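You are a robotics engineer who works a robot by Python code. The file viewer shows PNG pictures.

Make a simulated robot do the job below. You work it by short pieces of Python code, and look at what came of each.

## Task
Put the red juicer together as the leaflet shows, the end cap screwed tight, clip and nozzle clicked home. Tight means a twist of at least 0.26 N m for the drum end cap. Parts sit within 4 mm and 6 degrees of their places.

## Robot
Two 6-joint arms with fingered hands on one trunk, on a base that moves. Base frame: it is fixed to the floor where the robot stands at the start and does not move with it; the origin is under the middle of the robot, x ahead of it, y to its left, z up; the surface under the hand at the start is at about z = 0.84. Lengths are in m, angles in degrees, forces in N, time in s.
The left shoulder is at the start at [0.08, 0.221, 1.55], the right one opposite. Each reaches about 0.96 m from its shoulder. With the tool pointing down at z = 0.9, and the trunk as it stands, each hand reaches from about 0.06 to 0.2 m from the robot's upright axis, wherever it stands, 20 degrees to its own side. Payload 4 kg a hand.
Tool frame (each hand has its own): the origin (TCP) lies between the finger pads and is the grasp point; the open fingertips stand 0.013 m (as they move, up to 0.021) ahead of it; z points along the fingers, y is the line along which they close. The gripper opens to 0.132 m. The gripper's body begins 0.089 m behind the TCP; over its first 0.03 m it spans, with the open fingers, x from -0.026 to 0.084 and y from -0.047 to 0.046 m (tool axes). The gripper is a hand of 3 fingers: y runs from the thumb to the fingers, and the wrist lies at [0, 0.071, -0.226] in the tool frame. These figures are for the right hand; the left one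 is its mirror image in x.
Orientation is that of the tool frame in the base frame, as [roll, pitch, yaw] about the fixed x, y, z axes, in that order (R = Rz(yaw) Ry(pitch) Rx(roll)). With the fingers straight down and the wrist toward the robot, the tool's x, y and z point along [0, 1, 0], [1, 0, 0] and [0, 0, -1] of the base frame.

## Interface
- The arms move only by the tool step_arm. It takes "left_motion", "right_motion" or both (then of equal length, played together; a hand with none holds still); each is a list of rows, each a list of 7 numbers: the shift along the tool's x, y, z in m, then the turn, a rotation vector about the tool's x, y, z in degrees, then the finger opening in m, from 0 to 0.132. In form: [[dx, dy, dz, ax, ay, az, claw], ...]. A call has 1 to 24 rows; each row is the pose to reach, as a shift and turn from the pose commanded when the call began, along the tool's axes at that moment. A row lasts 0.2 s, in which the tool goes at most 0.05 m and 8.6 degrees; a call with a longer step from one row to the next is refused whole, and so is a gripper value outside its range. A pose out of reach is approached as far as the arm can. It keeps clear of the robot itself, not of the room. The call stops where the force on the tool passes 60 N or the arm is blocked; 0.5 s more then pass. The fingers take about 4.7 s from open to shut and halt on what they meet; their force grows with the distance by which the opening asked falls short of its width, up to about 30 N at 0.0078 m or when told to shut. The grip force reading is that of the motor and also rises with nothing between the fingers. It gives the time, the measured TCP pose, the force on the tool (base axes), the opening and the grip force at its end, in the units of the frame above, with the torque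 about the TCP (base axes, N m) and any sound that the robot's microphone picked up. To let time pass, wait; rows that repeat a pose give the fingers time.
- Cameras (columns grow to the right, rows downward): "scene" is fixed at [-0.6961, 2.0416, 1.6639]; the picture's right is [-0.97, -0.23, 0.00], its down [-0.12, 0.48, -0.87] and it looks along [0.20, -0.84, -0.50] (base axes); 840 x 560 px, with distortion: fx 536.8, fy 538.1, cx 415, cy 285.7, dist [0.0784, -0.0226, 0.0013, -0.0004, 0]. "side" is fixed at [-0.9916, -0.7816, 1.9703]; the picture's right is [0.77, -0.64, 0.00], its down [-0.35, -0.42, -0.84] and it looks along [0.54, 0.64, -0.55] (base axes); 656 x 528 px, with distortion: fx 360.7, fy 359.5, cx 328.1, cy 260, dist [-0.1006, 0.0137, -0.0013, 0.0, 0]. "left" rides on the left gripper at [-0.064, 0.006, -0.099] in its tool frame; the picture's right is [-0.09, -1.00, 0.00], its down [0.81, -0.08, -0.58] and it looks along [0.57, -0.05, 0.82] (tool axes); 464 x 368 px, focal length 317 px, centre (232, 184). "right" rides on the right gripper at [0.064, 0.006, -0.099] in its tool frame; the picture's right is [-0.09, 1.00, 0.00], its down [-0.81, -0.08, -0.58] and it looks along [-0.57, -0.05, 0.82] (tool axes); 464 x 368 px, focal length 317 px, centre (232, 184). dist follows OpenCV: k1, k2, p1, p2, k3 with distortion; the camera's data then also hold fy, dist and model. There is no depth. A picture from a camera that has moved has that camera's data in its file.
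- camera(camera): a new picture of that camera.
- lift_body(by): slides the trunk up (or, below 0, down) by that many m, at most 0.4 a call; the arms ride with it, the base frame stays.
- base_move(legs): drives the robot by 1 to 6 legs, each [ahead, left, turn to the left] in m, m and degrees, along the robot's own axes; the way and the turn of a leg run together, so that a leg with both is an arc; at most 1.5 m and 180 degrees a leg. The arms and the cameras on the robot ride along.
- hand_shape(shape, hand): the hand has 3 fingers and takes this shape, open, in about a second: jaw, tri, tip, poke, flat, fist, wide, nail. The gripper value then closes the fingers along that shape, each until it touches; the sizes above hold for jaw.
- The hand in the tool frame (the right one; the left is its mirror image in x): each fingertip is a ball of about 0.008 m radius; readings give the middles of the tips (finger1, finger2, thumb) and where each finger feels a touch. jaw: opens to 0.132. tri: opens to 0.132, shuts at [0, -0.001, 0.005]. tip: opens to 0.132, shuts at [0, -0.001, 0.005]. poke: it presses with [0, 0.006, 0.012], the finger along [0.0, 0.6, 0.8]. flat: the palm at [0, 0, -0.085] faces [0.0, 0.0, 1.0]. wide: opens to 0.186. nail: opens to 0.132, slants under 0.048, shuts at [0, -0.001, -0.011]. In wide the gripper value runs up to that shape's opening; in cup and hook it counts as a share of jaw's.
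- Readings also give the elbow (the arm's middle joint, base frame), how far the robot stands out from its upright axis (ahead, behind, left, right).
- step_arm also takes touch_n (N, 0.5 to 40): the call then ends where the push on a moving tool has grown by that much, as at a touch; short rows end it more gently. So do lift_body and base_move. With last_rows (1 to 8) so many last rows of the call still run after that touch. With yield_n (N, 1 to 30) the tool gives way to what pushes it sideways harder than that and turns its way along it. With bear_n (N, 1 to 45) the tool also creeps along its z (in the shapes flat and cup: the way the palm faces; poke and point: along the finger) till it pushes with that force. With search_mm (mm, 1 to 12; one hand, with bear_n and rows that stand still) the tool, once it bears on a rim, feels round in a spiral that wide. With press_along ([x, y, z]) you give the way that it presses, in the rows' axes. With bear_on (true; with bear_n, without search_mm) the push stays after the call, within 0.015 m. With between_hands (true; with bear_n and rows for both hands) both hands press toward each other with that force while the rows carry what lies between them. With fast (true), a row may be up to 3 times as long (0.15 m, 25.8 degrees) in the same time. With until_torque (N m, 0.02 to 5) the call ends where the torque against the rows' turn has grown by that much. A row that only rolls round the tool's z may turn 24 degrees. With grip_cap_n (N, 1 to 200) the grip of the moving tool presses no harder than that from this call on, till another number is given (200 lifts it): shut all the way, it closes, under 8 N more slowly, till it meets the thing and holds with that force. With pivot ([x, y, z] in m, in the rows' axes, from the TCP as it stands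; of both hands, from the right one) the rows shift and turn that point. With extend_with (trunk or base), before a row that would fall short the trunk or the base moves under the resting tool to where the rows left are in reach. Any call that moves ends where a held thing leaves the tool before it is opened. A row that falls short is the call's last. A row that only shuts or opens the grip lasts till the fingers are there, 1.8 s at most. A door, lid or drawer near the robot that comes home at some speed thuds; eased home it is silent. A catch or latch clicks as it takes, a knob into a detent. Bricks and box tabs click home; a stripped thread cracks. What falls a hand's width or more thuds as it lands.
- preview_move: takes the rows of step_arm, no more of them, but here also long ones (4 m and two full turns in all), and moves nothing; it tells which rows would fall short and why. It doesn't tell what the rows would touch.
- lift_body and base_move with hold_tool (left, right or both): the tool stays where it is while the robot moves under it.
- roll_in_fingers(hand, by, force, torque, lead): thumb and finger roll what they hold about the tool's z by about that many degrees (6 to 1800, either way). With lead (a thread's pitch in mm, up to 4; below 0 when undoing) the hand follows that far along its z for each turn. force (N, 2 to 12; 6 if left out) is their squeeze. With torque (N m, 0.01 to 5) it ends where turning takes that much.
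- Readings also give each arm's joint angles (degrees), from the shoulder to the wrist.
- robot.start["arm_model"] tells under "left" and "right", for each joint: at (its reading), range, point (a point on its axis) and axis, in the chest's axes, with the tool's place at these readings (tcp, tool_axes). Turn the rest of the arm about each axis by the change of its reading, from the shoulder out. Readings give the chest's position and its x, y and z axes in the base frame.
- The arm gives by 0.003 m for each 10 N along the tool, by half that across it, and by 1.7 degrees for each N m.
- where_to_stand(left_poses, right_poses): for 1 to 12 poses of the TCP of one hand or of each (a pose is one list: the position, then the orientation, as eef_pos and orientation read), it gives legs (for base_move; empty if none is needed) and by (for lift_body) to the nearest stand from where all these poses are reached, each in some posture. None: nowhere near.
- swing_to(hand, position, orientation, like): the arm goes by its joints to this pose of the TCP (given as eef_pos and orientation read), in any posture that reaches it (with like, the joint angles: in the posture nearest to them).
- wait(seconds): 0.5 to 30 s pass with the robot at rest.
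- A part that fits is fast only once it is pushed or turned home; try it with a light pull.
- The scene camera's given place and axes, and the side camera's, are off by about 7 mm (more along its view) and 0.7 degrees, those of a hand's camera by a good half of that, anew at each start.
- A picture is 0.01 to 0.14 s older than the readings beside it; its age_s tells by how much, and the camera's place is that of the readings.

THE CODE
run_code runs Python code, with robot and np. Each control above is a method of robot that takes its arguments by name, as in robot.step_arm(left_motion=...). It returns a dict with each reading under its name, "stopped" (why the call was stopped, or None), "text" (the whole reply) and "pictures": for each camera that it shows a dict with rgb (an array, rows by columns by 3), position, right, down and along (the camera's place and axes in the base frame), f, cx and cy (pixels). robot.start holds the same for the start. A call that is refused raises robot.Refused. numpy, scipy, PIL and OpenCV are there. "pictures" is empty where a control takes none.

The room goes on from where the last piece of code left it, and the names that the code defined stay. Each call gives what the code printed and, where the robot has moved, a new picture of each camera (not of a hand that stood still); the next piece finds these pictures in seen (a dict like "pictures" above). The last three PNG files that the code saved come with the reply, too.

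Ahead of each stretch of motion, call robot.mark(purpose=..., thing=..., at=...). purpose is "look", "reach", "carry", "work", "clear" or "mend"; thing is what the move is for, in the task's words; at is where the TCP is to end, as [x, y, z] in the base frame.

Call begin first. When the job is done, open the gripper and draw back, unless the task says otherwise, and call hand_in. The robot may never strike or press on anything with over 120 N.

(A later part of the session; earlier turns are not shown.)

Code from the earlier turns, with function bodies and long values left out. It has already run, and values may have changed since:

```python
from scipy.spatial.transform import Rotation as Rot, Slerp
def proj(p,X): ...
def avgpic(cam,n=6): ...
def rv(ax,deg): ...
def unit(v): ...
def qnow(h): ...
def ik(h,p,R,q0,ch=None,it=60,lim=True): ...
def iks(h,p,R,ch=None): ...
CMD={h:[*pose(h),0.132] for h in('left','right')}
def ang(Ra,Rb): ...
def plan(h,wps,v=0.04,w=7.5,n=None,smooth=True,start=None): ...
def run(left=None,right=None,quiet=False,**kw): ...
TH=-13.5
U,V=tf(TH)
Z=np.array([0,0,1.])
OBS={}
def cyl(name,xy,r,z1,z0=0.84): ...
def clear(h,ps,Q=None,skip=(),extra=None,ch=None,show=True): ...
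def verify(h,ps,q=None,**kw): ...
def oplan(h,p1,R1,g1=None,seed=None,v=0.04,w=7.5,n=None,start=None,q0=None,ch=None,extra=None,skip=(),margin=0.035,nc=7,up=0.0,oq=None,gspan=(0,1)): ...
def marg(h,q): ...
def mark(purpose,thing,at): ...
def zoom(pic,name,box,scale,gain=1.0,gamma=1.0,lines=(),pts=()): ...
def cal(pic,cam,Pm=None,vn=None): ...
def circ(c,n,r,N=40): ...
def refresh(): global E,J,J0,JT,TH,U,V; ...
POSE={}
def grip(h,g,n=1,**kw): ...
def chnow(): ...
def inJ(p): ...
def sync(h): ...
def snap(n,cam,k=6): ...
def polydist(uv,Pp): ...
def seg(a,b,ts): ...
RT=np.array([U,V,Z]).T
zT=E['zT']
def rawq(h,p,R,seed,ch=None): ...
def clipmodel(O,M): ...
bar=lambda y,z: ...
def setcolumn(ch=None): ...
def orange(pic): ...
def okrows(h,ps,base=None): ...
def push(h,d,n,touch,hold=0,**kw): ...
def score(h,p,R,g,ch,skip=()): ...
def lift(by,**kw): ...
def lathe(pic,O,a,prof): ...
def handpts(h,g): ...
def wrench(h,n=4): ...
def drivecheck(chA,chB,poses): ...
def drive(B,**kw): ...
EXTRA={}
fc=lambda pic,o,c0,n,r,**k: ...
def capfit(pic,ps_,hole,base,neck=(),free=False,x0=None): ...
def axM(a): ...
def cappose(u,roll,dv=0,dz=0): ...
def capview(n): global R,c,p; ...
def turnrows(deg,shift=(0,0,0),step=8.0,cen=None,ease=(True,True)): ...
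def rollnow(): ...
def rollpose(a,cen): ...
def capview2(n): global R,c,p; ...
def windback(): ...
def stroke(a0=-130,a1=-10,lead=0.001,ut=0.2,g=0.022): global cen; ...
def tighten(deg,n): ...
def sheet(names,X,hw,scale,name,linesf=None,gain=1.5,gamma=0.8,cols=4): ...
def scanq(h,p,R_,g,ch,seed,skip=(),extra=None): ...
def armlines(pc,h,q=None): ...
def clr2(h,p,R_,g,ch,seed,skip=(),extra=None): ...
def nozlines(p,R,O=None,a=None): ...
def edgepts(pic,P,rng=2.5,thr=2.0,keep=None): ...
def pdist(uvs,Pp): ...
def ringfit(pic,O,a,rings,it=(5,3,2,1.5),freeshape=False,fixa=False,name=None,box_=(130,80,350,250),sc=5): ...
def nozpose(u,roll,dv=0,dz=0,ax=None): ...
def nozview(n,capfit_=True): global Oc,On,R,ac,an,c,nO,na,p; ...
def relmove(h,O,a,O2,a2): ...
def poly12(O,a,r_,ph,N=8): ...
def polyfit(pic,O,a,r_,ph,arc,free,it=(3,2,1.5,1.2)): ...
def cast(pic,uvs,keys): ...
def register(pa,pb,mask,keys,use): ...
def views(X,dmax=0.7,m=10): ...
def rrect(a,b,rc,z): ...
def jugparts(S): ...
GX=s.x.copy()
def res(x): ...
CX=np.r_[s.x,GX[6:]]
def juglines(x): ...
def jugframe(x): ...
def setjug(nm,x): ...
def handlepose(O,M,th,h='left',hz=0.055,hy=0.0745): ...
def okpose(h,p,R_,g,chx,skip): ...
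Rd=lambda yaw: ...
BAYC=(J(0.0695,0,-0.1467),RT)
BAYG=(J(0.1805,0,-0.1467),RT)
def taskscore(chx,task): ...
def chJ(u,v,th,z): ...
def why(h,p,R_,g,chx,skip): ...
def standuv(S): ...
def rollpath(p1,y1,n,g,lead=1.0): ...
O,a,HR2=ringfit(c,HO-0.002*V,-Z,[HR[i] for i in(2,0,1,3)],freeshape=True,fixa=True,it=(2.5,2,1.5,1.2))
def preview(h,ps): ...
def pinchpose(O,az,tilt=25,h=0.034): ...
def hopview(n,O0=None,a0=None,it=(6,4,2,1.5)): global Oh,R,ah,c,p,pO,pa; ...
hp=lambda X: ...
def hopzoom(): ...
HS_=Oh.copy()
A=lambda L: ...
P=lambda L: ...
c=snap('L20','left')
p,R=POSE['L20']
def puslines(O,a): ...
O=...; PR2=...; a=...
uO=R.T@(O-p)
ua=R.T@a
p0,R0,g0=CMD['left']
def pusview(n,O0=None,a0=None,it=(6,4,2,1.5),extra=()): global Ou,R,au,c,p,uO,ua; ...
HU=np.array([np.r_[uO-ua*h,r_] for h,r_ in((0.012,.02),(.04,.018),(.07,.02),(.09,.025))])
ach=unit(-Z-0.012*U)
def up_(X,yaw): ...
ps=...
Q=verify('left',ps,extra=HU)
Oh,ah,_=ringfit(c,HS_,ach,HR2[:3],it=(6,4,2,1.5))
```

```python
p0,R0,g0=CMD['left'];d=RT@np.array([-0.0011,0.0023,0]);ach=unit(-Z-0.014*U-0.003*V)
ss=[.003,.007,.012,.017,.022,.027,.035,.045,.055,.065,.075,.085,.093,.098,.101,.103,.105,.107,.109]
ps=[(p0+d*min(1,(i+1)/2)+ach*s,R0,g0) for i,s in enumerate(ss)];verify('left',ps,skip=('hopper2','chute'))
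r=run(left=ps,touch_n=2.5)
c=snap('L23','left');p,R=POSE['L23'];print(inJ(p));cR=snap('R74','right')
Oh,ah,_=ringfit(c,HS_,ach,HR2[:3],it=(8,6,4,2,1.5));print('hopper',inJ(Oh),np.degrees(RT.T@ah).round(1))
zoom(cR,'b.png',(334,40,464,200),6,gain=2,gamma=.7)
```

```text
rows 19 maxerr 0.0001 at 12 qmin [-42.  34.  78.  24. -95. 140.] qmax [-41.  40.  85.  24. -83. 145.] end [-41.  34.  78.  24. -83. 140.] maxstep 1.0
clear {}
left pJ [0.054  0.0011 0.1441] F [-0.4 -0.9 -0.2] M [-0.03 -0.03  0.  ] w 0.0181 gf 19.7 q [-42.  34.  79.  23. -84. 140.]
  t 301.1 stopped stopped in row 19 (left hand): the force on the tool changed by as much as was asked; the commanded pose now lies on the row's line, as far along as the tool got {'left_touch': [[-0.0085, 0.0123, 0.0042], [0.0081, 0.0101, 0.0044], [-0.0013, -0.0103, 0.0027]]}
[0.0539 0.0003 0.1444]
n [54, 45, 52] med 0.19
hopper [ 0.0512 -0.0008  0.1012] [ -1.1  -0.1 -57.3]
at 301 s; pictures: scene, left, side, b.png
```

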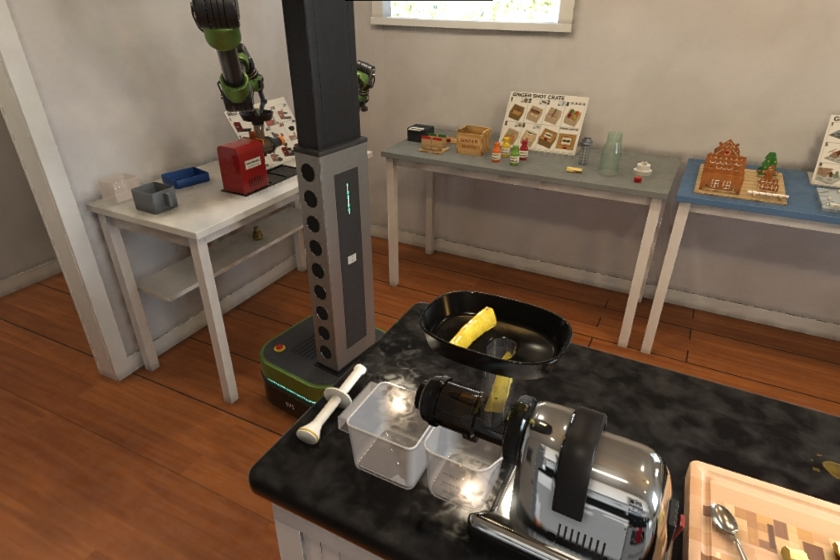

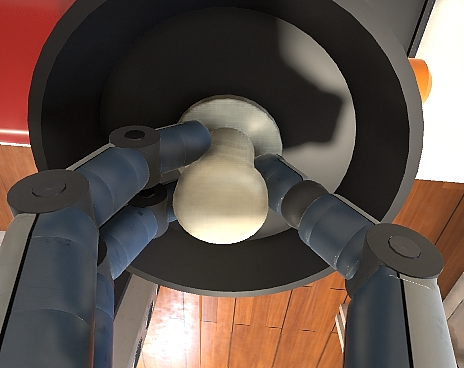

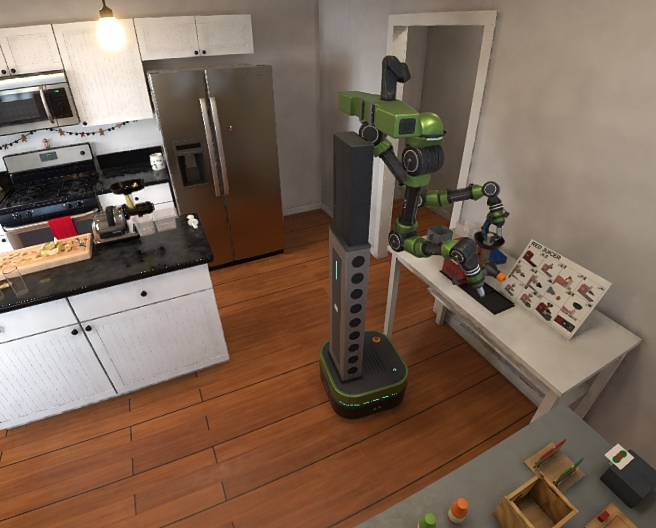

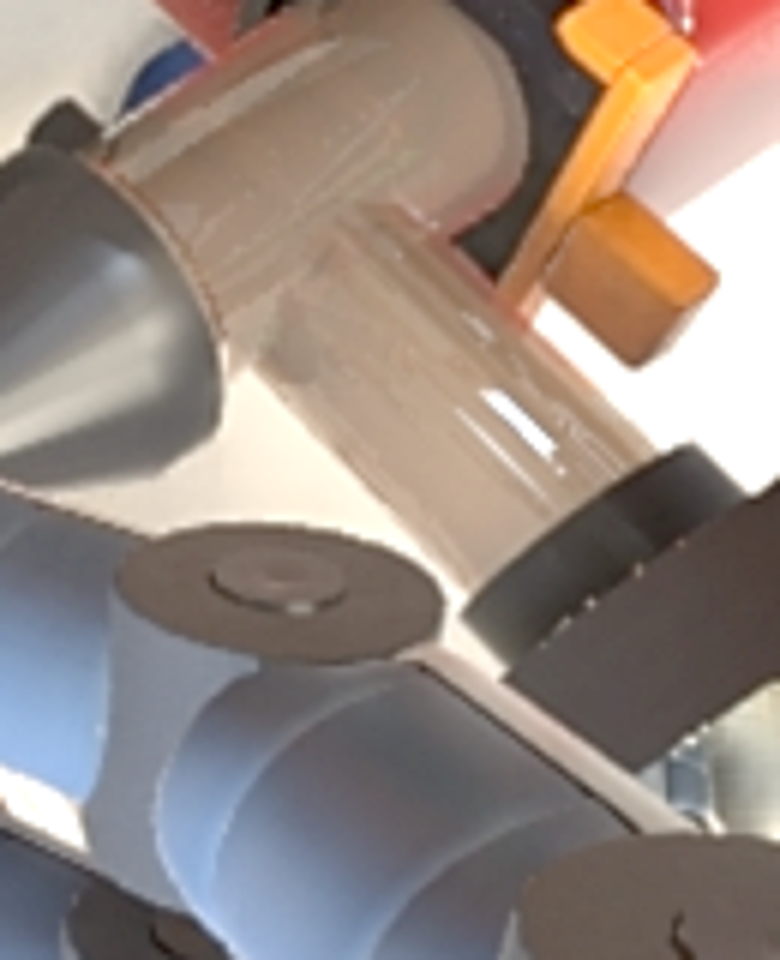

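```python
p0,R0,g0=CMD['left']
mark('clear','pusher',p0+0.055*Z)
r=run(left=[(p0,R0,0.042)]*2,grip_cap_n=200)
r=run(left=plan('left',[(p0+0.055*Z,R0,0.044)],n=4));EXTRA['left']=None
cyl('pusher',J(0.052,-0.001,0),0.017,J0[2]+0.171,J0[2]+0.118)
c=snap('L24','left');p,R=POSE['L24']
Oh,ah,_=ringfit(c,HS_,ach,HR2[:3],it=(8,6,4,2,1.5));print('hopper',inJ(Oh),np.degrees(RT.T@ah).round(1))
zoom(c,'a.png',(110,0,350,200),4,gain=1.5,gamma=.8,lines=[circ(Oh-ah*h,ah,r_,80) for h,r_ in((.022,.024),(.022-.091+.1347,.0155))])
S2=(-0.21,-0.385,-21.9);ch2=chJ(*S2,1.385)
pC,RC=handlepose(*jugframe(CX),38)
print([q.round(0) for q in iks('left',pC,RC,ch2)])
for S,z in(((0.05,-0.58,TH),1.385),((0.05,-0.58,TH),1.45),((0.0,-0.58,-21.9),1.45),((0.1,-0.58,TH),1.45),((-0.05,-0.62,-21.9),1.385)):
    chx=chJ(*S,z);setcolumn(chx);print('==',S,z)
    for nm,(pp,RR),sk in(('C2pre',handlepose(BAYC[0]-V*.145,RT,38),()),('C2',handlepose(*BAYC,38),()),('D1',handlepose(*jugframe(GX),38),('jug','jughandle')),('D2pre',handlepose(BAYG[0]-V*.145,RT,38),()),('D2',handlepose(*BAYG,38),()),('mid',handlepose(J(-.25,-.15,-.1),RT,38),())):
        print('  ',nm,why('left',pp,RR,.012,chx,sk))
setcolumn()
```

```text
left pJ [0.0542 0.0014 0.144 ] F [-0.2 -0.   0.2] M [ 0.01  0.01 -0.02] w 0.0424 gf 0.2 q [-42.  34.  79.  23. -84. 140.]
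  t 302.4 stopped None {}
left pJ [0.0531 0.0021 0.2   ] F [-0.6  0.   0.4] M [0.01 0.01 0.01] w 0.0437 gf 0.0 q [-42.  36.  84.  23. -91. 143.]
  t 303.7 stopped None {}
n [49, 49, 49] med 0.14
hopper [ 0.0512 -0.0012  0.1015] [ -0.7  -0.1 -57.3]
[array([ -18.,   44.,   35.,  -64.,  -64., -154.]), array([-18.,  44.,  35., 116.,  64.,  26.])]
== (0.05, -0.58, np.float64(-14.285041117812462)) 1.385
   C2pre ([-60, -29, 126, -19, -38, 138], 'column', 0.093, 'fore')
   C2 ([-35, -13, 114, 16, -41, 99], 'motor', 0.033, 'fing')
   D1 ([39, 19, 76, 62, -90, 33], 'motor', 0.213, 'fing')
   D2pre ([-71, -12, 114, -29, -46, 150], 'column', 0.077, 'fore')
   D2 ([-49, -1, 103, -3, -40, 120], 'capd', 0.044, 'fing')
   mid ([58, -32, 135, 64, -109, 32], 'column', -0.073, 'elbow')
== (0.05, -0.58, np.float64(-14.285041117812462)) 1.45
   C2pre ([-60, -28, 115, -25, -28, 146], 'column', 0.093, 'fore')
   C2 ([-35, -13, 103, 21, -31, 93], 'motor', 0.033, 'fing')
   D1 ([39, 21, 63, 62, -85, 22], 'motor', 0.213, 'fing')
   D2pre ([-71, -12, 103, -36, -37, 159], 'column', 0.076, 'fore')
   D2 ([-49, -1, 92, -4, -29, 121], 'capd', 0.044, 'fing')
   mid ([58, -32, 125, 61, -104, 22], 'column', -0.073, 'elbow')
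== (0.0, -0.58, -21.9) 1.45
   C2pre ([-64, -24, 112, -39, -35, 163], 'column', 0.086, 'fore')
   C2 ([-36, -12, 103, 5, -29, 111], 'motor', 0.033, 'fing')
   D1 ([46, 13, 74, 62, -85, 26], 'column', 0.21, 'elbow')
   D2pre ([-70, -8, 99, -43, -42, 167], 'column', 0.077, 'fore')
   D2 ([-48, 1, 90, -16, -30, 135], 'capd', 0.044, 'fing')
   mid ([67, -40, 128, 60, -103, 17], 'column', -0.068, 'elbow')
== (0.1, -0.58, np.float64(-14.285041117812462)) 1.45
   C2pre ([-51, -34, 118, -9, -22, 127], 'column', 0.103, 'fore')
   C2 ([-26, -16, 107, 33, -35, 79], 'motor', 0.033, 'fing')
   D1 ([44, 28, 52, 62, -86, 17], 'motor', 0.213, 'fing')
   D2pre ([-67, -20, 109, -33, -34, 155], 'column', 0.083, 'fore')
   D2 ([-44, -7, 98, 6, -30, 110], 'capd', 0.044, 'fing')
   mid ([65, -25, 121, 62, -112, 21], 'column', -0.03, 'elbow')
== (-0.05, -0.62, -21.9) 1.385
   C2pre ([-59, -15, 116, -26, -44, 146], 'column', 0.094, 'fore')
   C2 ([-38, -3, 104, 2, -40, 114], 'motor', 0.033, 'fing')
   D1 ([38, 13, 85, 60, -83, 40], 'column', 0.207, 'elbow')
   D2pre ([-66, 1, 101, -32, -47, 153], 'column', 0.071, 'elbow')
   D2 ([-48, 11, 89, -12, -39, 130], 'capd', 0.044, 'fing')
   mid ([37, -42, 140, 60, -82, 40], 'column', -0.068, 'elbow')
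at 304 s; pictures: scene, left, side, a.png
```

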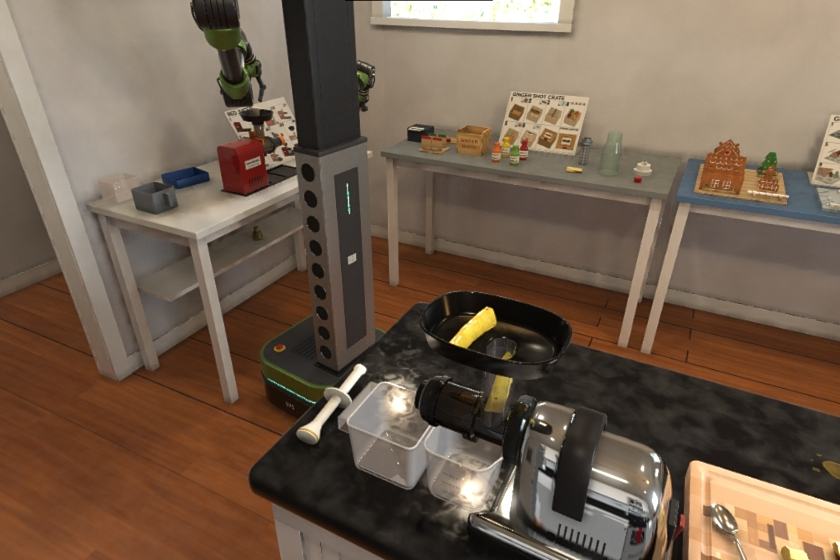

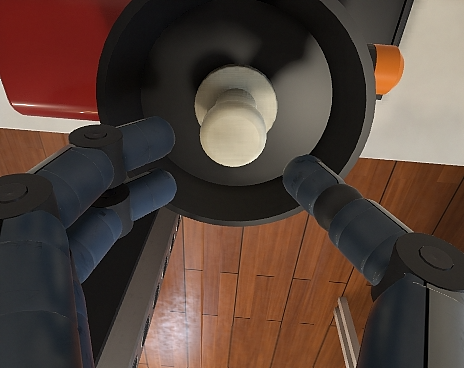

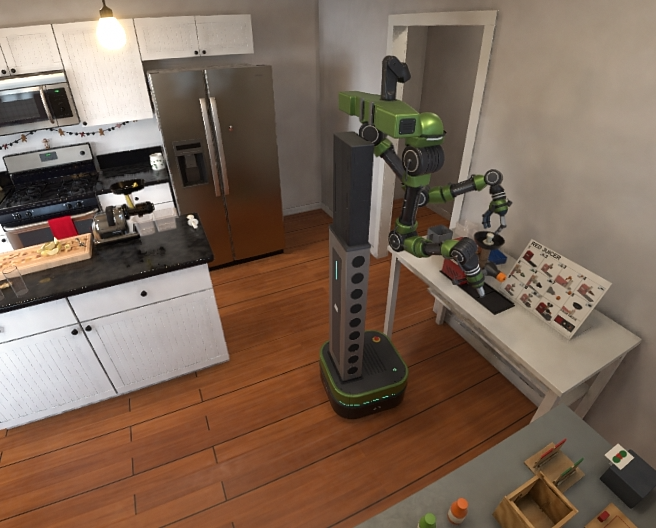

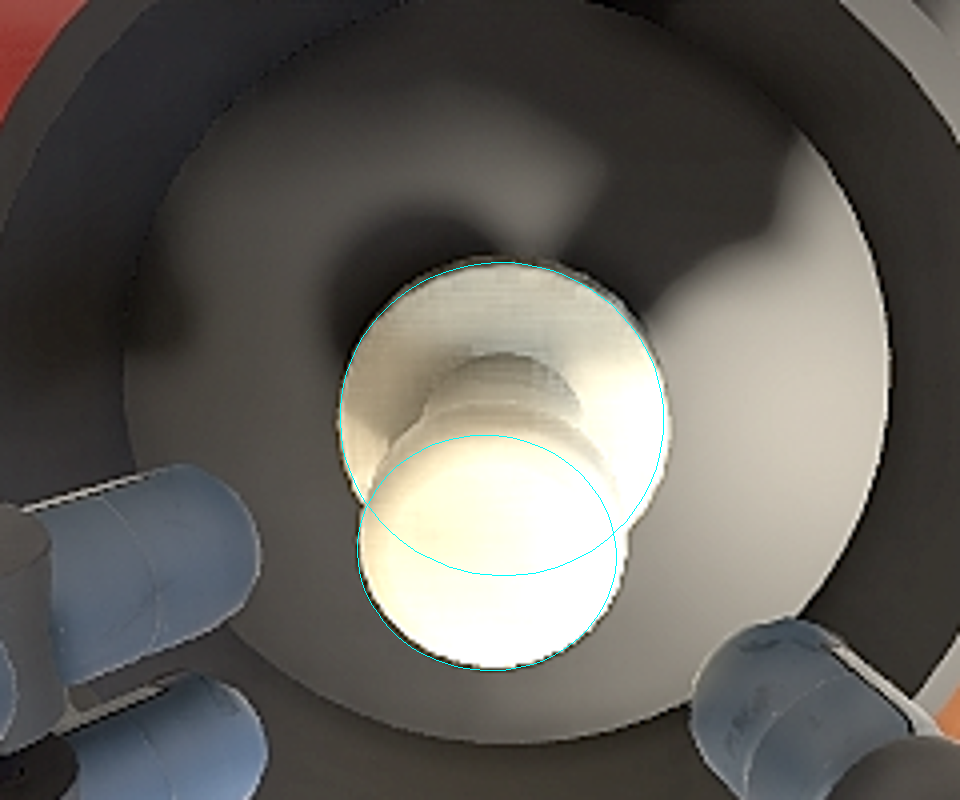

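```python
def pathscore(ps,q0,chx,skip=(),extra=None):
    setcolumn(chx);q=np.array(q0,float);Q=[]
    for p_,R_,g in ps:
        q,e=ik('left',p_,R_,q,chx)
        if e>1e-3: return None
        Q.append(q)
    Q=np.array(Q);cl=clear('left',ps,Q,ch=chx,show=False,skip=('table',)+skip,extra=extra)
    m=min(min(marg('left',q) for q in Q),np.abs(Q[:,4]).min()-8,Q[:,2].min()-12);return round(min(m,(cl['column'][0]-0.02)*500)),round(m),cl['column'],Q.min(0).astype(int).tolist(),Q.max(0).astype(int).tolist()
Og,Mg=jugframe(GX)
def hp_(X,yaw=0,g=0.0): return (*handlepose(X,RT@rv(Z,yaw),38),g)
pD=plan('left',[hp_(J(-0.26,-0.11,-0.11)),hp_(J(-0.17,-0.16,-0.11)),hp_(J(0.18,-0.15,-0.13)),hp_(BAYG[0])],start=hp_(Og),v=0.06);pD=[hp_(Og)]+pD
out=[]
for u in(-0.2,-0.12,-0.05):
  for v in(-0.62,-0.68,-0.74):
    for th in(TH,-22):
      for z in(1.385,1.46):
        s=pathscore(pD,[15,10,85,55,-60,60],chJ(u,v,th,z),('jug','jughandle'))
        if s: out.append((s[0],u,v,round(th),z,s[1:]))
out.sort(key=lambda x:-x[0]);[print(o) for o in out[:10]]
pCc=plan('left',[hp_(J(0.0695,-0.15,-0.13)),hp_(BAYC[0])],start=hp_(J(-0.1,-0.16,-0.11)),v=0.06)
out=[]
for u in(-0.45,-0.38,-0.3,-0.22):
  for v in(-0.5,-0.56,-0.62,-0.68):
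    for th in(-22,-35,-50):
        s=pathscore(pCc,[-50,0,110,140,45,-25],chJ(u,v,th,1.385),('jug','jughandle'))
        if s: out.append((s[0],u,v,round(th),s[1:]))
out.sort(key=lambda x:-x[0]);[print(o) for o in out[:12]];setcolumn()
```

```text
(21, -0.05, -0.74, -14, 1.385, (21, (0.066, 7, 'elbow'), [-52, -18, 48, -7, -74, 32], [21, 36, 124, 61, -29, 125]))
(18, -0.12, -0.74, -22, 1.385, (18, (0.06, 6, 'elbow'), [-52, -20, 54, -17, -70, 41], [24, 33, 126, 58, -26, 136]))
(17, -0.12, -0.68, -14, 1.385, (17, (0.065, 5, 'elbow'), [-64, -25, 58, -22, -70, 44], [16, 31, 129, 57, -28, 142]))
(15, -0.2, -0.68, -22, 1.385, (15, (0.07, 4, 'elbow'), [-62, -23, 41, -31, -65, 51], [17, 40, 128, 53, -23, 153]))
(14, -0.2, -0.62, -14, 1.385, (14, (0.051, 12, 'elbow'), [-74, -27, 43, -35, -65, 53], [8, 39, 130, 53, -25, 157]))
(13, -0.2, -0.62, -22, 1.385, (13, (0.059, 12, 'elbow'), [-69, -32, 54, -36, -67, 52], [18, 33, 133, 53, -30, 159]))
(13, -0.12, -0.74, -14, 1.385, (13, (0.076, 6, 'elbow'), [-57, -15, 42, -15, -68, 39], [14, 40, 122, 59, -20, 134]))
(13, -0.05, -0.68, -14, 1.385, (16, (0.046, 6, 'elbow'), [-59, -28, 67, -16, -77, 38], [23, 24, 131, 59, -33, 134]))
(13, -0.05, -0.74, -22, 1.385, (19, (0.046, 7, 'elbow'), [-47, -23, 57, -10, -77, 34], [31, 31, 128, 60, -32, 128]))
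(12, -0.12, -0.62, -14, 1.385, (12, (0.055, 4, 'elbow'), [-71, -34, 68, -29, -73, 46], [18, 24, 135, 56, -33, 149]))
(27, -0.45, -0.56, -50, (31, (0.074, 0, 'elbow'), [-60, 10, 47, 128, 38, -9], [-43, 37, 95, 132, 64, 0]))
(25, -0.38, -0.56, -50, (25, (0.071, 1, 'elbow'), [-61, 0, 70, 131, 44, -15], [-42, 23, 107, 139, 67, -7]))
(24, -0.45, -0.62, -50, (24, (0.087, 0, 'elbow'), [-52, 9, 40, 131, 32, -15], [-38, 41, 95, 137, 59, -5]))
(22, -0.38, -0.62, -35, (22, (0.069, 0, 'elbow'), [-62, 6, 46, 136, 31, -20], [-48, 38, 99, 141, 56, -11]))
(22, -0.3, -0.5, -50, (26, (0.063, 2, 'elbow'), [-74, -9, 91, 125, 52, -15], [-47, 8, 117, 138, 76, -1]))
(20, -0.45, -0.5, -50, (36, (0.061, 0, 'elbow'), [-68, 11, 50, 125, 44, -3], [-49, 35, 92, 128, 69, 4]))
(20, -0.38, -0.62, -50, (20, (0.082, 0, 'elbow'), [-52, 0, 66, 136, 39, -21], [-36, 26, 108, 143, 60, -12]))
(20, -0.3, -0.56, -50, (20, (0.073, 2, 'elbow'), [-63, -12, 89, 131, 47, -22], [-40, 10, 119, 144, 68, -8]))
(19, -0.38, -0.5, -50, (29, (0.059, 1, 'elbow'), [-70, 1, 73, 127, 49, -9], [-48, 21, 105, 134, 73, -1]))
(19, -0.38, -0.56, -35, (27, (0.058, 0, 'elbow'), [-70, 6, 53, 132, 37, -13], [-54, 33, 100, 136, 61, -6]))
(18, -0.3, -0.56, -35, (18, (0.059, 2, 'elbow'), [-70, -5, 77, 135, 42, -23], [-51, 19, 113, 145, 62, -12]))
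(18, -0.22, -0.5, -50, (20, (0.056, 0, 'fore'), [-81, -21, 105, 122, 52, -18], [-46, -3, 126, 140, 80, 3]))
at 304 s; pictures: none, as the robot has not moved
```

```python
SD=(-0.11,-0.70,-16)
sync('left');sync('right')
drivecheck(chnow(),chJ(*SD,1.566),{h:(*CMD[h],qnow(h)) for h in('left','right')})
pG,RG=handlepose(Og,Mg,38)
mark('reach','grey jug',pG)
r=drive(standuv(SD));ch=chnow();dz=ch[0][2]-1.385
ps=oplan('left',pG-0.05*RG[:,2]+dz*Z,RG,0.036,seed=[15,20,70,55,-70,50],margin=0.05)
print([inJ(x[0]).round(3).tolist() for x in ps[::2]])
chL=(ch[0]-dz*Z,ch[1]);drivecheck(ch,chL,{'left':(*ps[-1],oplan.q),'right':(*CMD['right'],qnow('right'))})
```

```text
left drive {'hopper2': (0.038, np.float64(0.0), 'fing'), 'pusher': (0.019, np.float64(0.0), 'fing')}
right drive {}
left pJ [ 0.1226 -0.1992  0.2023] F [ 0.4  0.  -0.4] M [-0.01  0.01  0.01] w 0.0437 gf 0.1 q [-42.  36.  83.  23. -91. 143.]
right pJ [ 0.3678 -0.4592  0.1142] F [ 0.8  0.4 -0.8] M [0.01 0.03 0.04] w 0.0555 gf 0.1 q [  80.  -14.  130.   20.  -93. -141.]
  t 306.1 stopped None {}
[-0.1187, 0.1845, -15.7] [-0.1183, 0.1805, 1.5662]
rows 17 maxerr 0.0000 at 14 qmin [-40.  15.  81.  24. -91.  47.] qmax [ 21.  35. 102.  57. -76. 141.] end [ 21.  19.  81.  57. -76.  47.] maxstep 8.0
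clear {}
[[0.107, -0.191, 0.198], [0.045, -0.16, 0.187], [-0.023, -0.129, 0.175], [-0.092, -0.098, 0.164], [-0.161, -0.069, 0.153], [-0.231, -0.041, 0.143], [-0.302, -0.014, 0.133], [-0.373, 0.011, 0.124], [-0.419, 0.027, 0.118]]
left drive {'jug': (0.041, np.float64(1.0), 'fing'), 'jughandle': (0.026, np.float64(1.0), 'fing')}
right drive {}
at 306 s; pictures: scene, right, left, side
```

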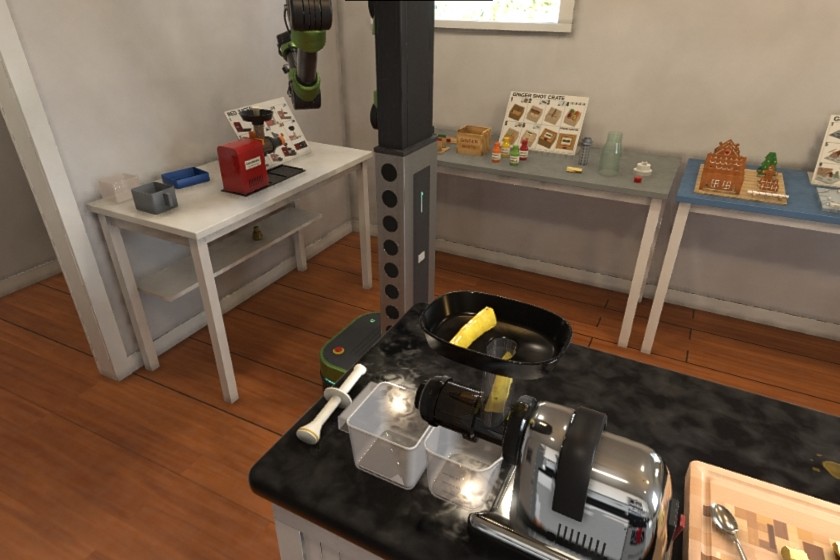

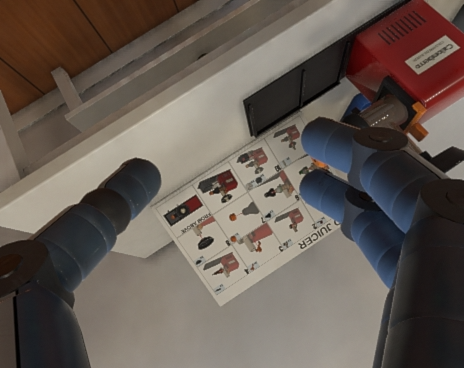

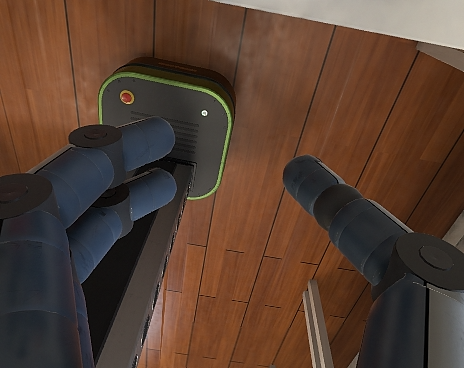

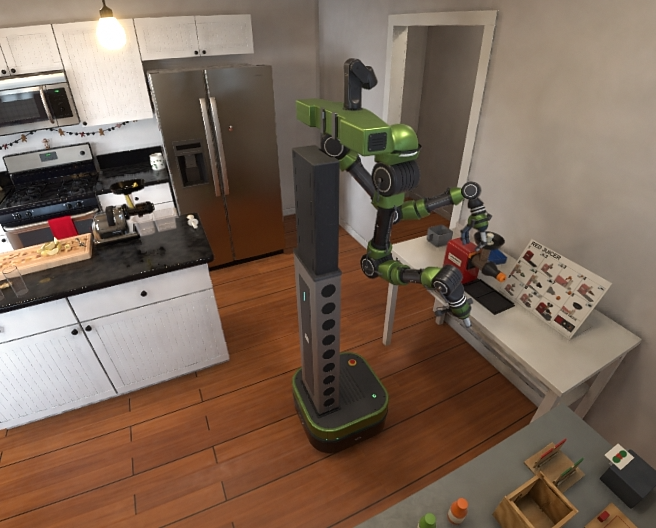

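```python
cR=snap('R75','right')
r=run(left=ps);r=lift(-float(dz));ch=chnow();setcolumn()
c=snap('L25','left');p,R=POSE['L25'];print(inJ(p),inJ(CMD['left'][0]))
zoom(c,'a.png',(90,0,390,220),4,gain=1.5,gamma=.8,lines=juglines(GX))
```

```text
left pJ [-0.4193  0.0273  0.1121] F [-1.1 -0.6  0.3] M [ 0.01 -0.01  0.02] w 0.0369 gf 0.0 q [ 21.  18.  83.  57. -75.  48.]
  t 310.8 stopped None {}
left pJ [-0.4185  0.0272 -0.0685] F [ 0.1 -0.6  0.1] M [ 0.01 -0.02  0.03] w 0.0369 gf 0.1 q [ 21.  18.  83.  57. -75.  48.]
right pJ [ 0.3656 -0.4581 -0.0642] F [ 0.1  0.  -1.2] M [-0.01 -0.01 -0.01] w 0.0555 gf 0.0 q [  80.  -14.  130.   20.  -93. -141.]
  t 313.5 stopped None {}
[-0.1148, 0.1854, 1.3847]
[-0.4198  0.0251 -0.0676] [-0.4189  0.0274 -0.0634]
at 313 s; pictures: scene, right, left, side, a.png
```

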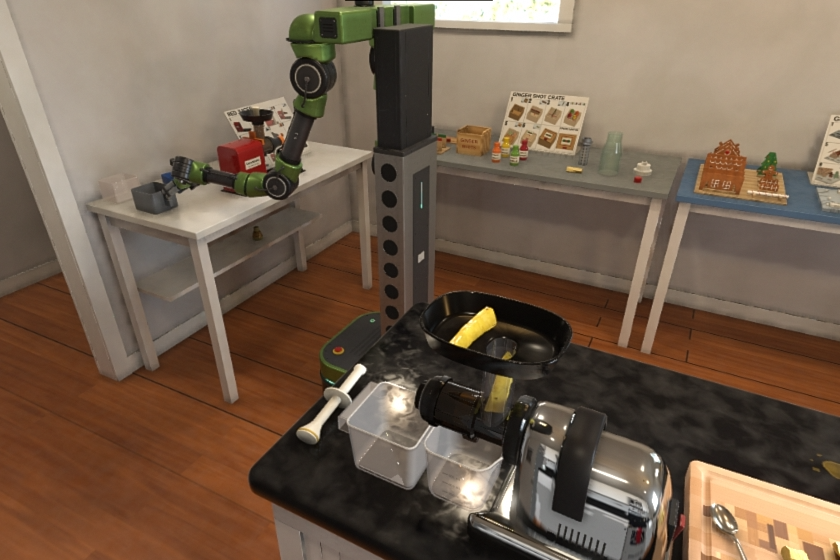

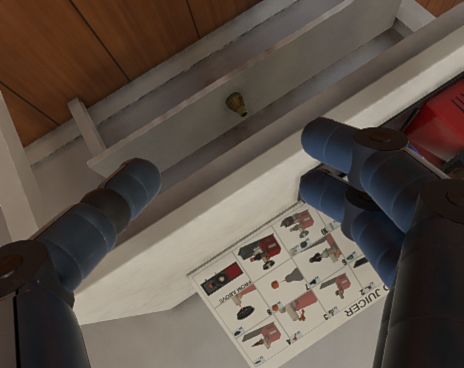

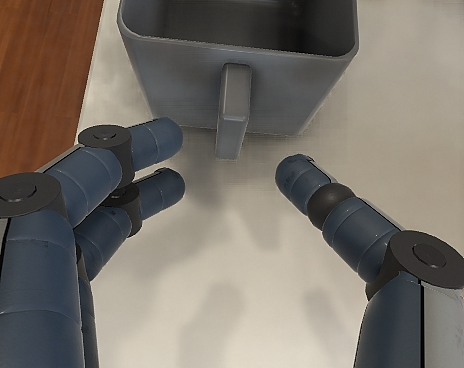

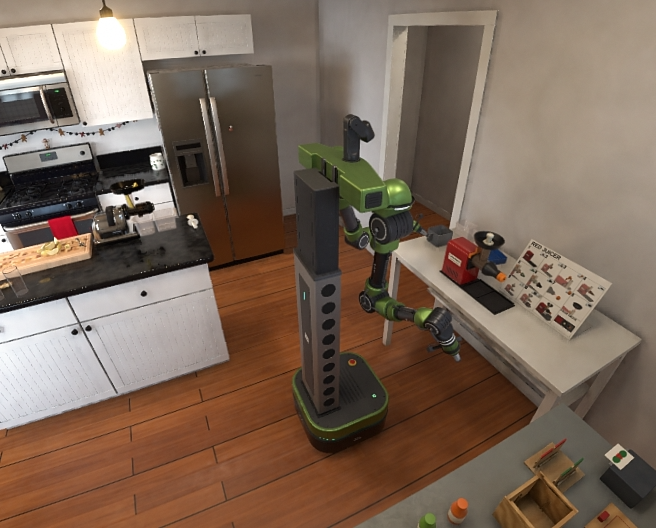

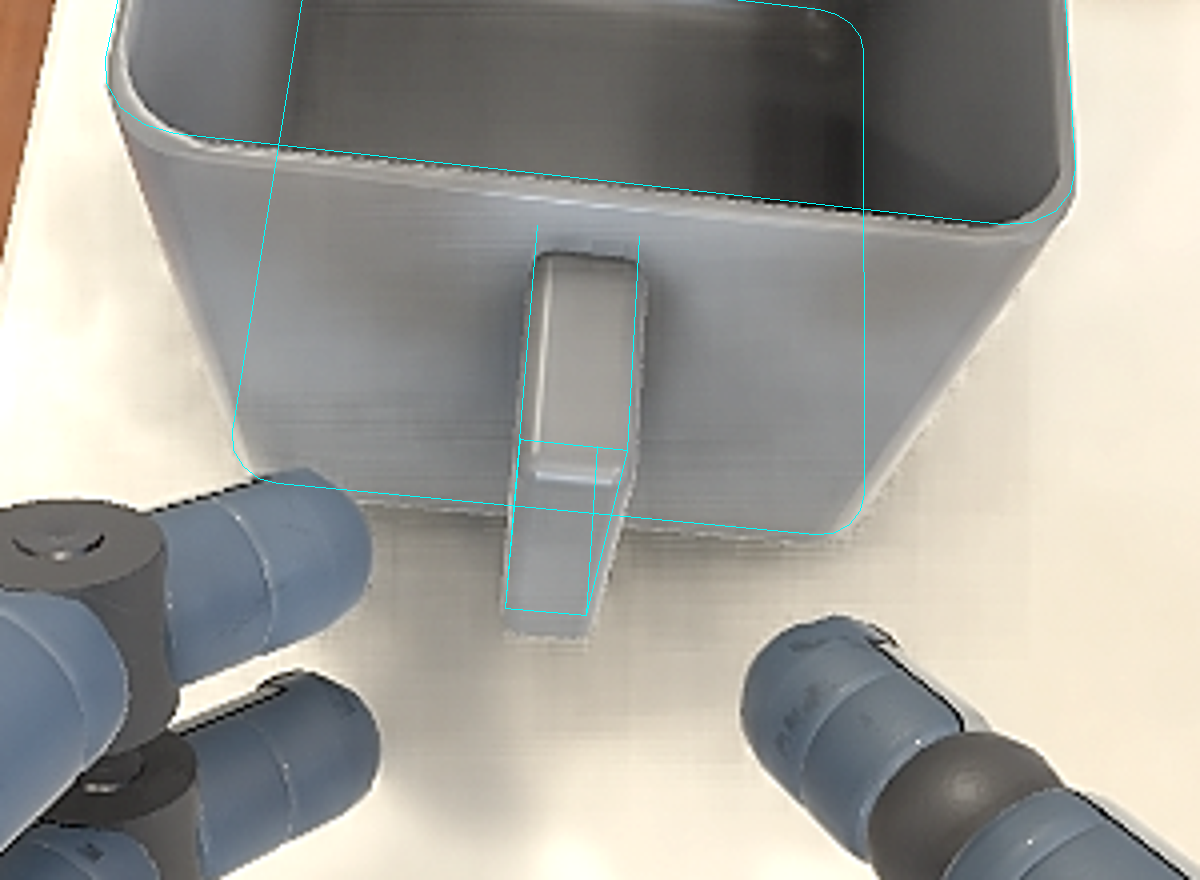

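```python
import inspect
print(CMD['left'], inJ(CMD['left'][0]), inJ(pG))
```

```text
[array([0.6674, 0.3044, 0.9304]), array([[-0.594 ,  0.2631,  0.7603],
       [ 0.162 ,  0.9648, -0.2073],
       [-0.788 , -0.    , -0.6157]]), 0.036] [-0.4189  0.0274 -0.0634] [-0.4183  0.0668 -0.0942]
at 313 s; pictures: none, as the robot has not moved
```

```python
c=snap('L26','left');p,R=POSE['L26'];print(inJ(p),inJ(CMD['left'][0]),ang(R,CMD['left'][1]))
zoom(c,'a.png',(0,0,464,368),2.5,1.3,0.8)
zoom(c,'b.png',(0,0,464,368),2.5,1.3,0.8,lines=juglines(GX))
s=cal(avgpic('scene'),'scene')
zoom(s,'c.png',(0,0,840,560),1.5)
```

```text
[-0.4198  0.0251 -0.0676] [-0.4189  0.0274 -0.0634] 0.28904533816779143
at 313 s; pictures: a.png, b.png, c.png
```

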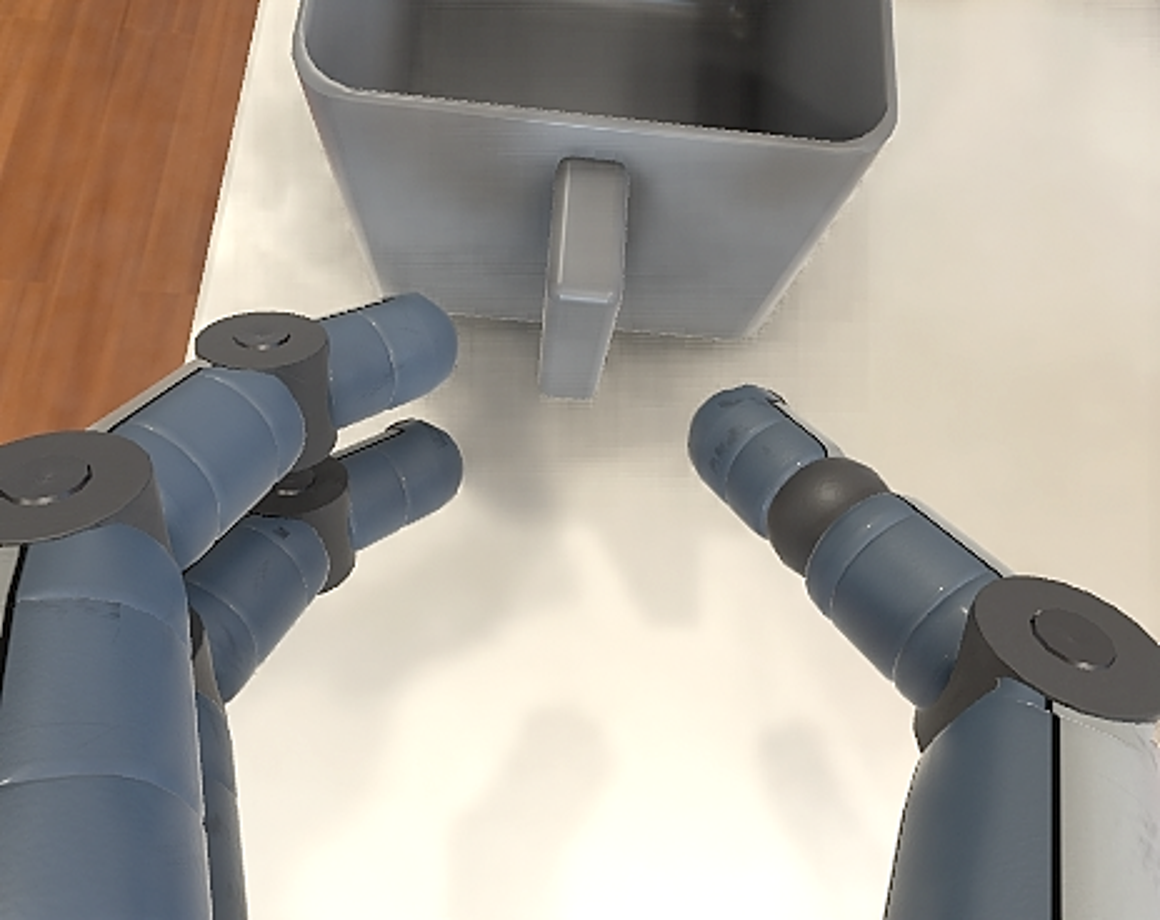

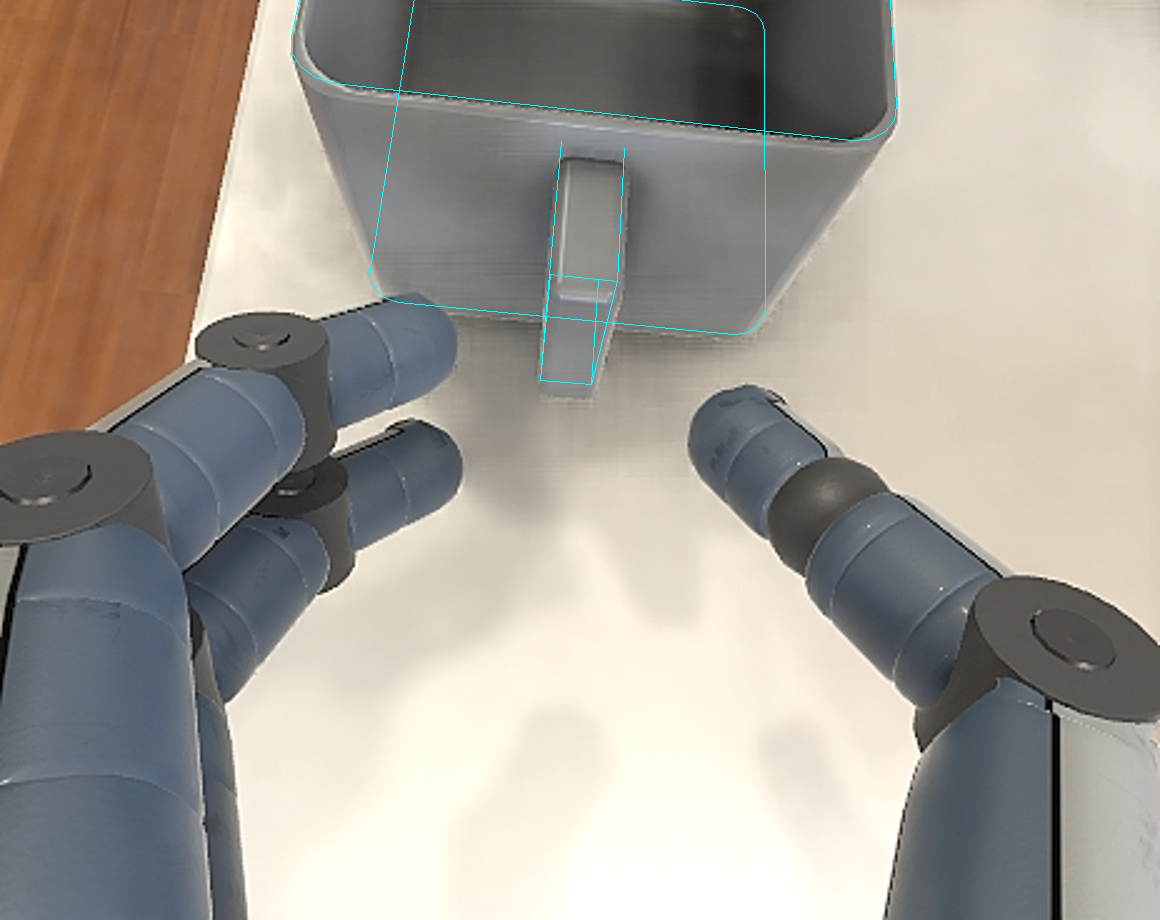

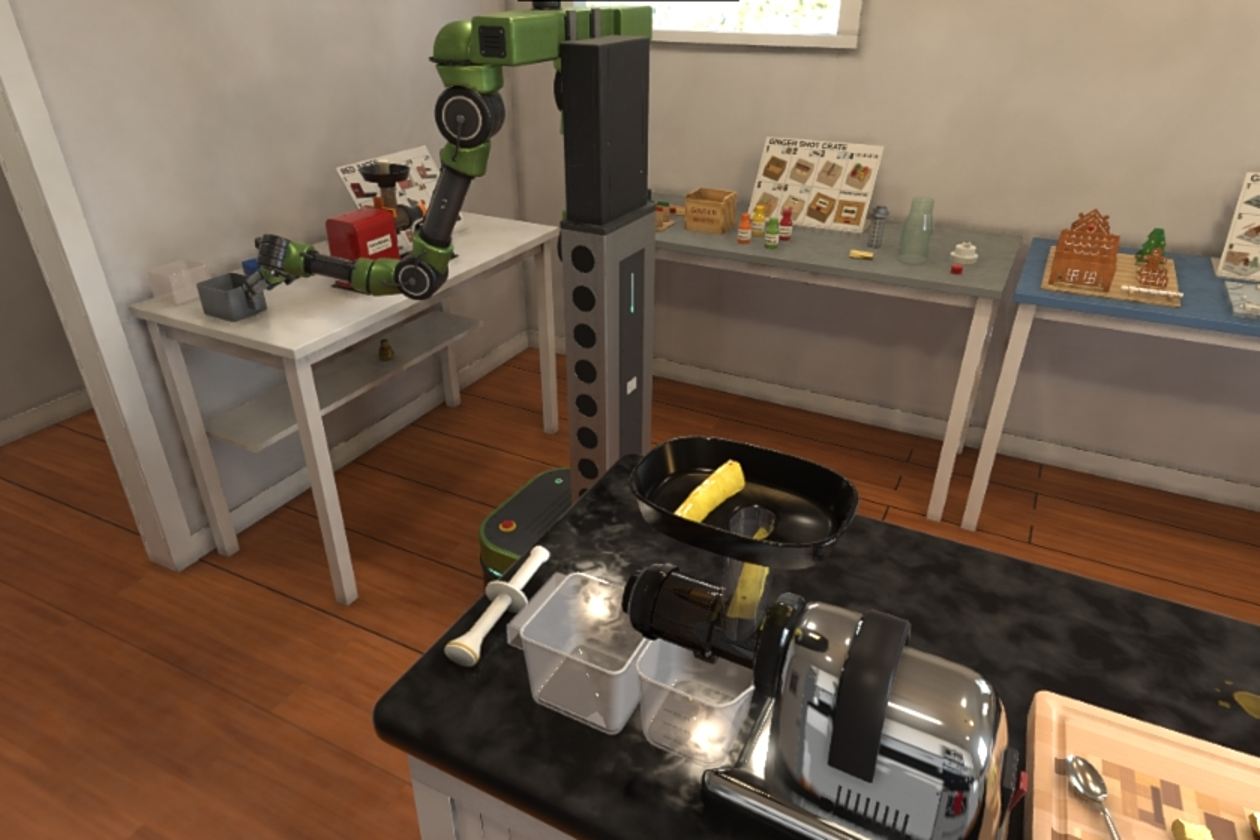

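```python
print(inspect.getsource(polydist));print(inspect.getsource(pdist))
obs={'rim':[(293,40),(297,10),(891,10),(896,60),(897,100),(400,103),(500,114),(650,130),(800,147)],
'base':[(480,319),(520,324),(660,336),(720,341),(381,290),(770,315)],
'ht':[(556,200),(553,260),(629,200),(623,270),(585,301)],
'hb':[(550,398),(580,400)],'hl':[(541,360),(546,320)],'hr':[(600,385),(610,340)]}
def res(x):
    X=GX.copy();X[0]+=x[0];X[1]+=x[1];X[2]+=x[3];X[7]+=x[4];X[8]+=x[5];X[9]+=x[6]
    O,M=jugframe(X);O=O+Z*x[2];P=jugparts(X[3:]);out=[]
    for k,v in obs.items(): out+=list(polydist(proj(c,O+P[k]@M.T),np.array(v)/2.5))
    out+=list((proj(c,O+M@[0,-X[4],X[9]])[0]-np.array([593,160])/2.5))
    return np.r_[out,x[:3]/0.004,x[3]/0.002,x[4:]/0.002]
from scipy.optimize import least_squares
try:
    f=least_squares(res,np.zeros(7),x_scale=1e-3,diff_step=None);print(f.x.round(4),np.abs(f.fun).max())
except Exception as e: print(e)
```

```text
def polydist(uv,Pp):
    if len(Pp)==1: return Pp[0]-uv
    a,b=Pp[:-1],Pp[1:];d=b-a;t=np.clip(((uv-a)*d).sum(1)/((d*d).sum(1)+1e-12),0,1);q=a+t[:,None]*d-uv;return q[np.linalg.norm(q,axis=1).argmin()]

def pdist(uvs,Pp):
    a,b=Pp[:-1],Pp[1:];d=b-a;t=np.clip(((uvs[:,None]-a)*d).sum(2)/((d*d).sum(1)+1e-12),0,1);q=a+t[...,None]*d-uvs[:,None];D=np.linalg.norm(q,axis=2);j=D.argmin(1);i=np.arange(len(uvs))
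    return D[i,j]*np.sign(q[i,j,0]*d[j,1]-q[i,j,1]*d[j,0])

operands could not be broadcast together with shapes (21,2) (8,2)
at 313 s; pictures: none, as the robot has not moved
```

```python
def res(x):
    X=GX.copy();X[0]+=x[0];X[1]+=x[1];X[2]+=x[3];X[7]+=x[4];X[8]+=x[5];X[9]+=x[6]
    O,M=jugframe(X);O=O+Z*x[2];P=jugparts(X[3:]);out=[]
    for k,v in obs.items(): out+=list(pdist(np.array(v)/2.5,proj(c,O+P[k]@M.T)))
    out+=list((proj(c,O+M@[0,-X[4],X[9]])[0]-np.array([593,160])/2.5))
    return np.r_[out,x[:3]/0.004,x[3]/0.002,x[4:]/0.002]
f=least_squares(res,np.zeros(7),x_scale=1e-3);print(f.x.round(4),f.fun.round(1));print(GX)
```

```text
[ 0.0005 -0.0024 -0.0002 -0.      0.0017 -0.0001 -0.0006] [ 0.3  1.2 -0.9 -0.1 -0.7  0.   0.  -0.2  0.   0.2  0.7  0.2 -0.1 -3.1  1.3  1.1  0.2  2.   1.2 -0.1  0.2 -0.1 -1.5 -0.9  1.2  0.5  0.6 -0.6  0.1 -0.6 -0.1
 -0.   0.8 -0.  -0.3]
[-0.417   0.1445 -0.001   0.0557  0.0583  0.0835  0.0061  0.0285  0.025   0.0748]
at 313 s; pictures: none, as the robot has not moved
```

```python
GX[7]=0.030
off=CMD['left'][0]-p
tg=pG+RT@[0.0005,-0.0034,0]+off
ps=plan('left',[(tg,RG,0.024)],v=0.015)
Q=verify('left',ps,skip=('jughandle',));print(len(ps),Q[-1].round(0))
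mark('reach','grey jug',tg)
r=run(left=ps)
c=snap('L27','left');p,R=POSE['L27'];print(inJ(p),inJ(CMD['left'][0]))
X=GX.copy();X[0]+=0.0005;X[1]-=0.0024
zoom(c,'a.png',(0,0,464,368),2.5,1.3,0.8,lines=juglines(X))
```

```text
rows 5 maxerr 0.0000 at 2 qmin [ 19.  19.  69.  57. -75.  42.] qmax [ 20.  25.  81.  58. -70.  47.] end [ 19.  25.  69.  58. -70.  42.] maxstep 4.0
clear {'table': (0.043, 4, 'fing'), 'jug': (0.001, 4, 'fing')}
5 [ 19.  25.  69.  58. -70.  42.]
left pJ [-0.4165  0.0667 -0.0957] F [-0.7 -0.7 -0.7] M [-0.01  0.03  0.01] w 0.0243 gf 0.1 q [ 19.  24.  69.  59. -70.  42.]
  t 315.0 stopped None {'left_touch': [[-0.0148, 0.0184, 0.0143], None, None]}
[-0.4181  0.0656 -0.0948] [-0.4169  0.0658 -0.0901]
at 315 s; pictures: scene, left, side, a.png
```

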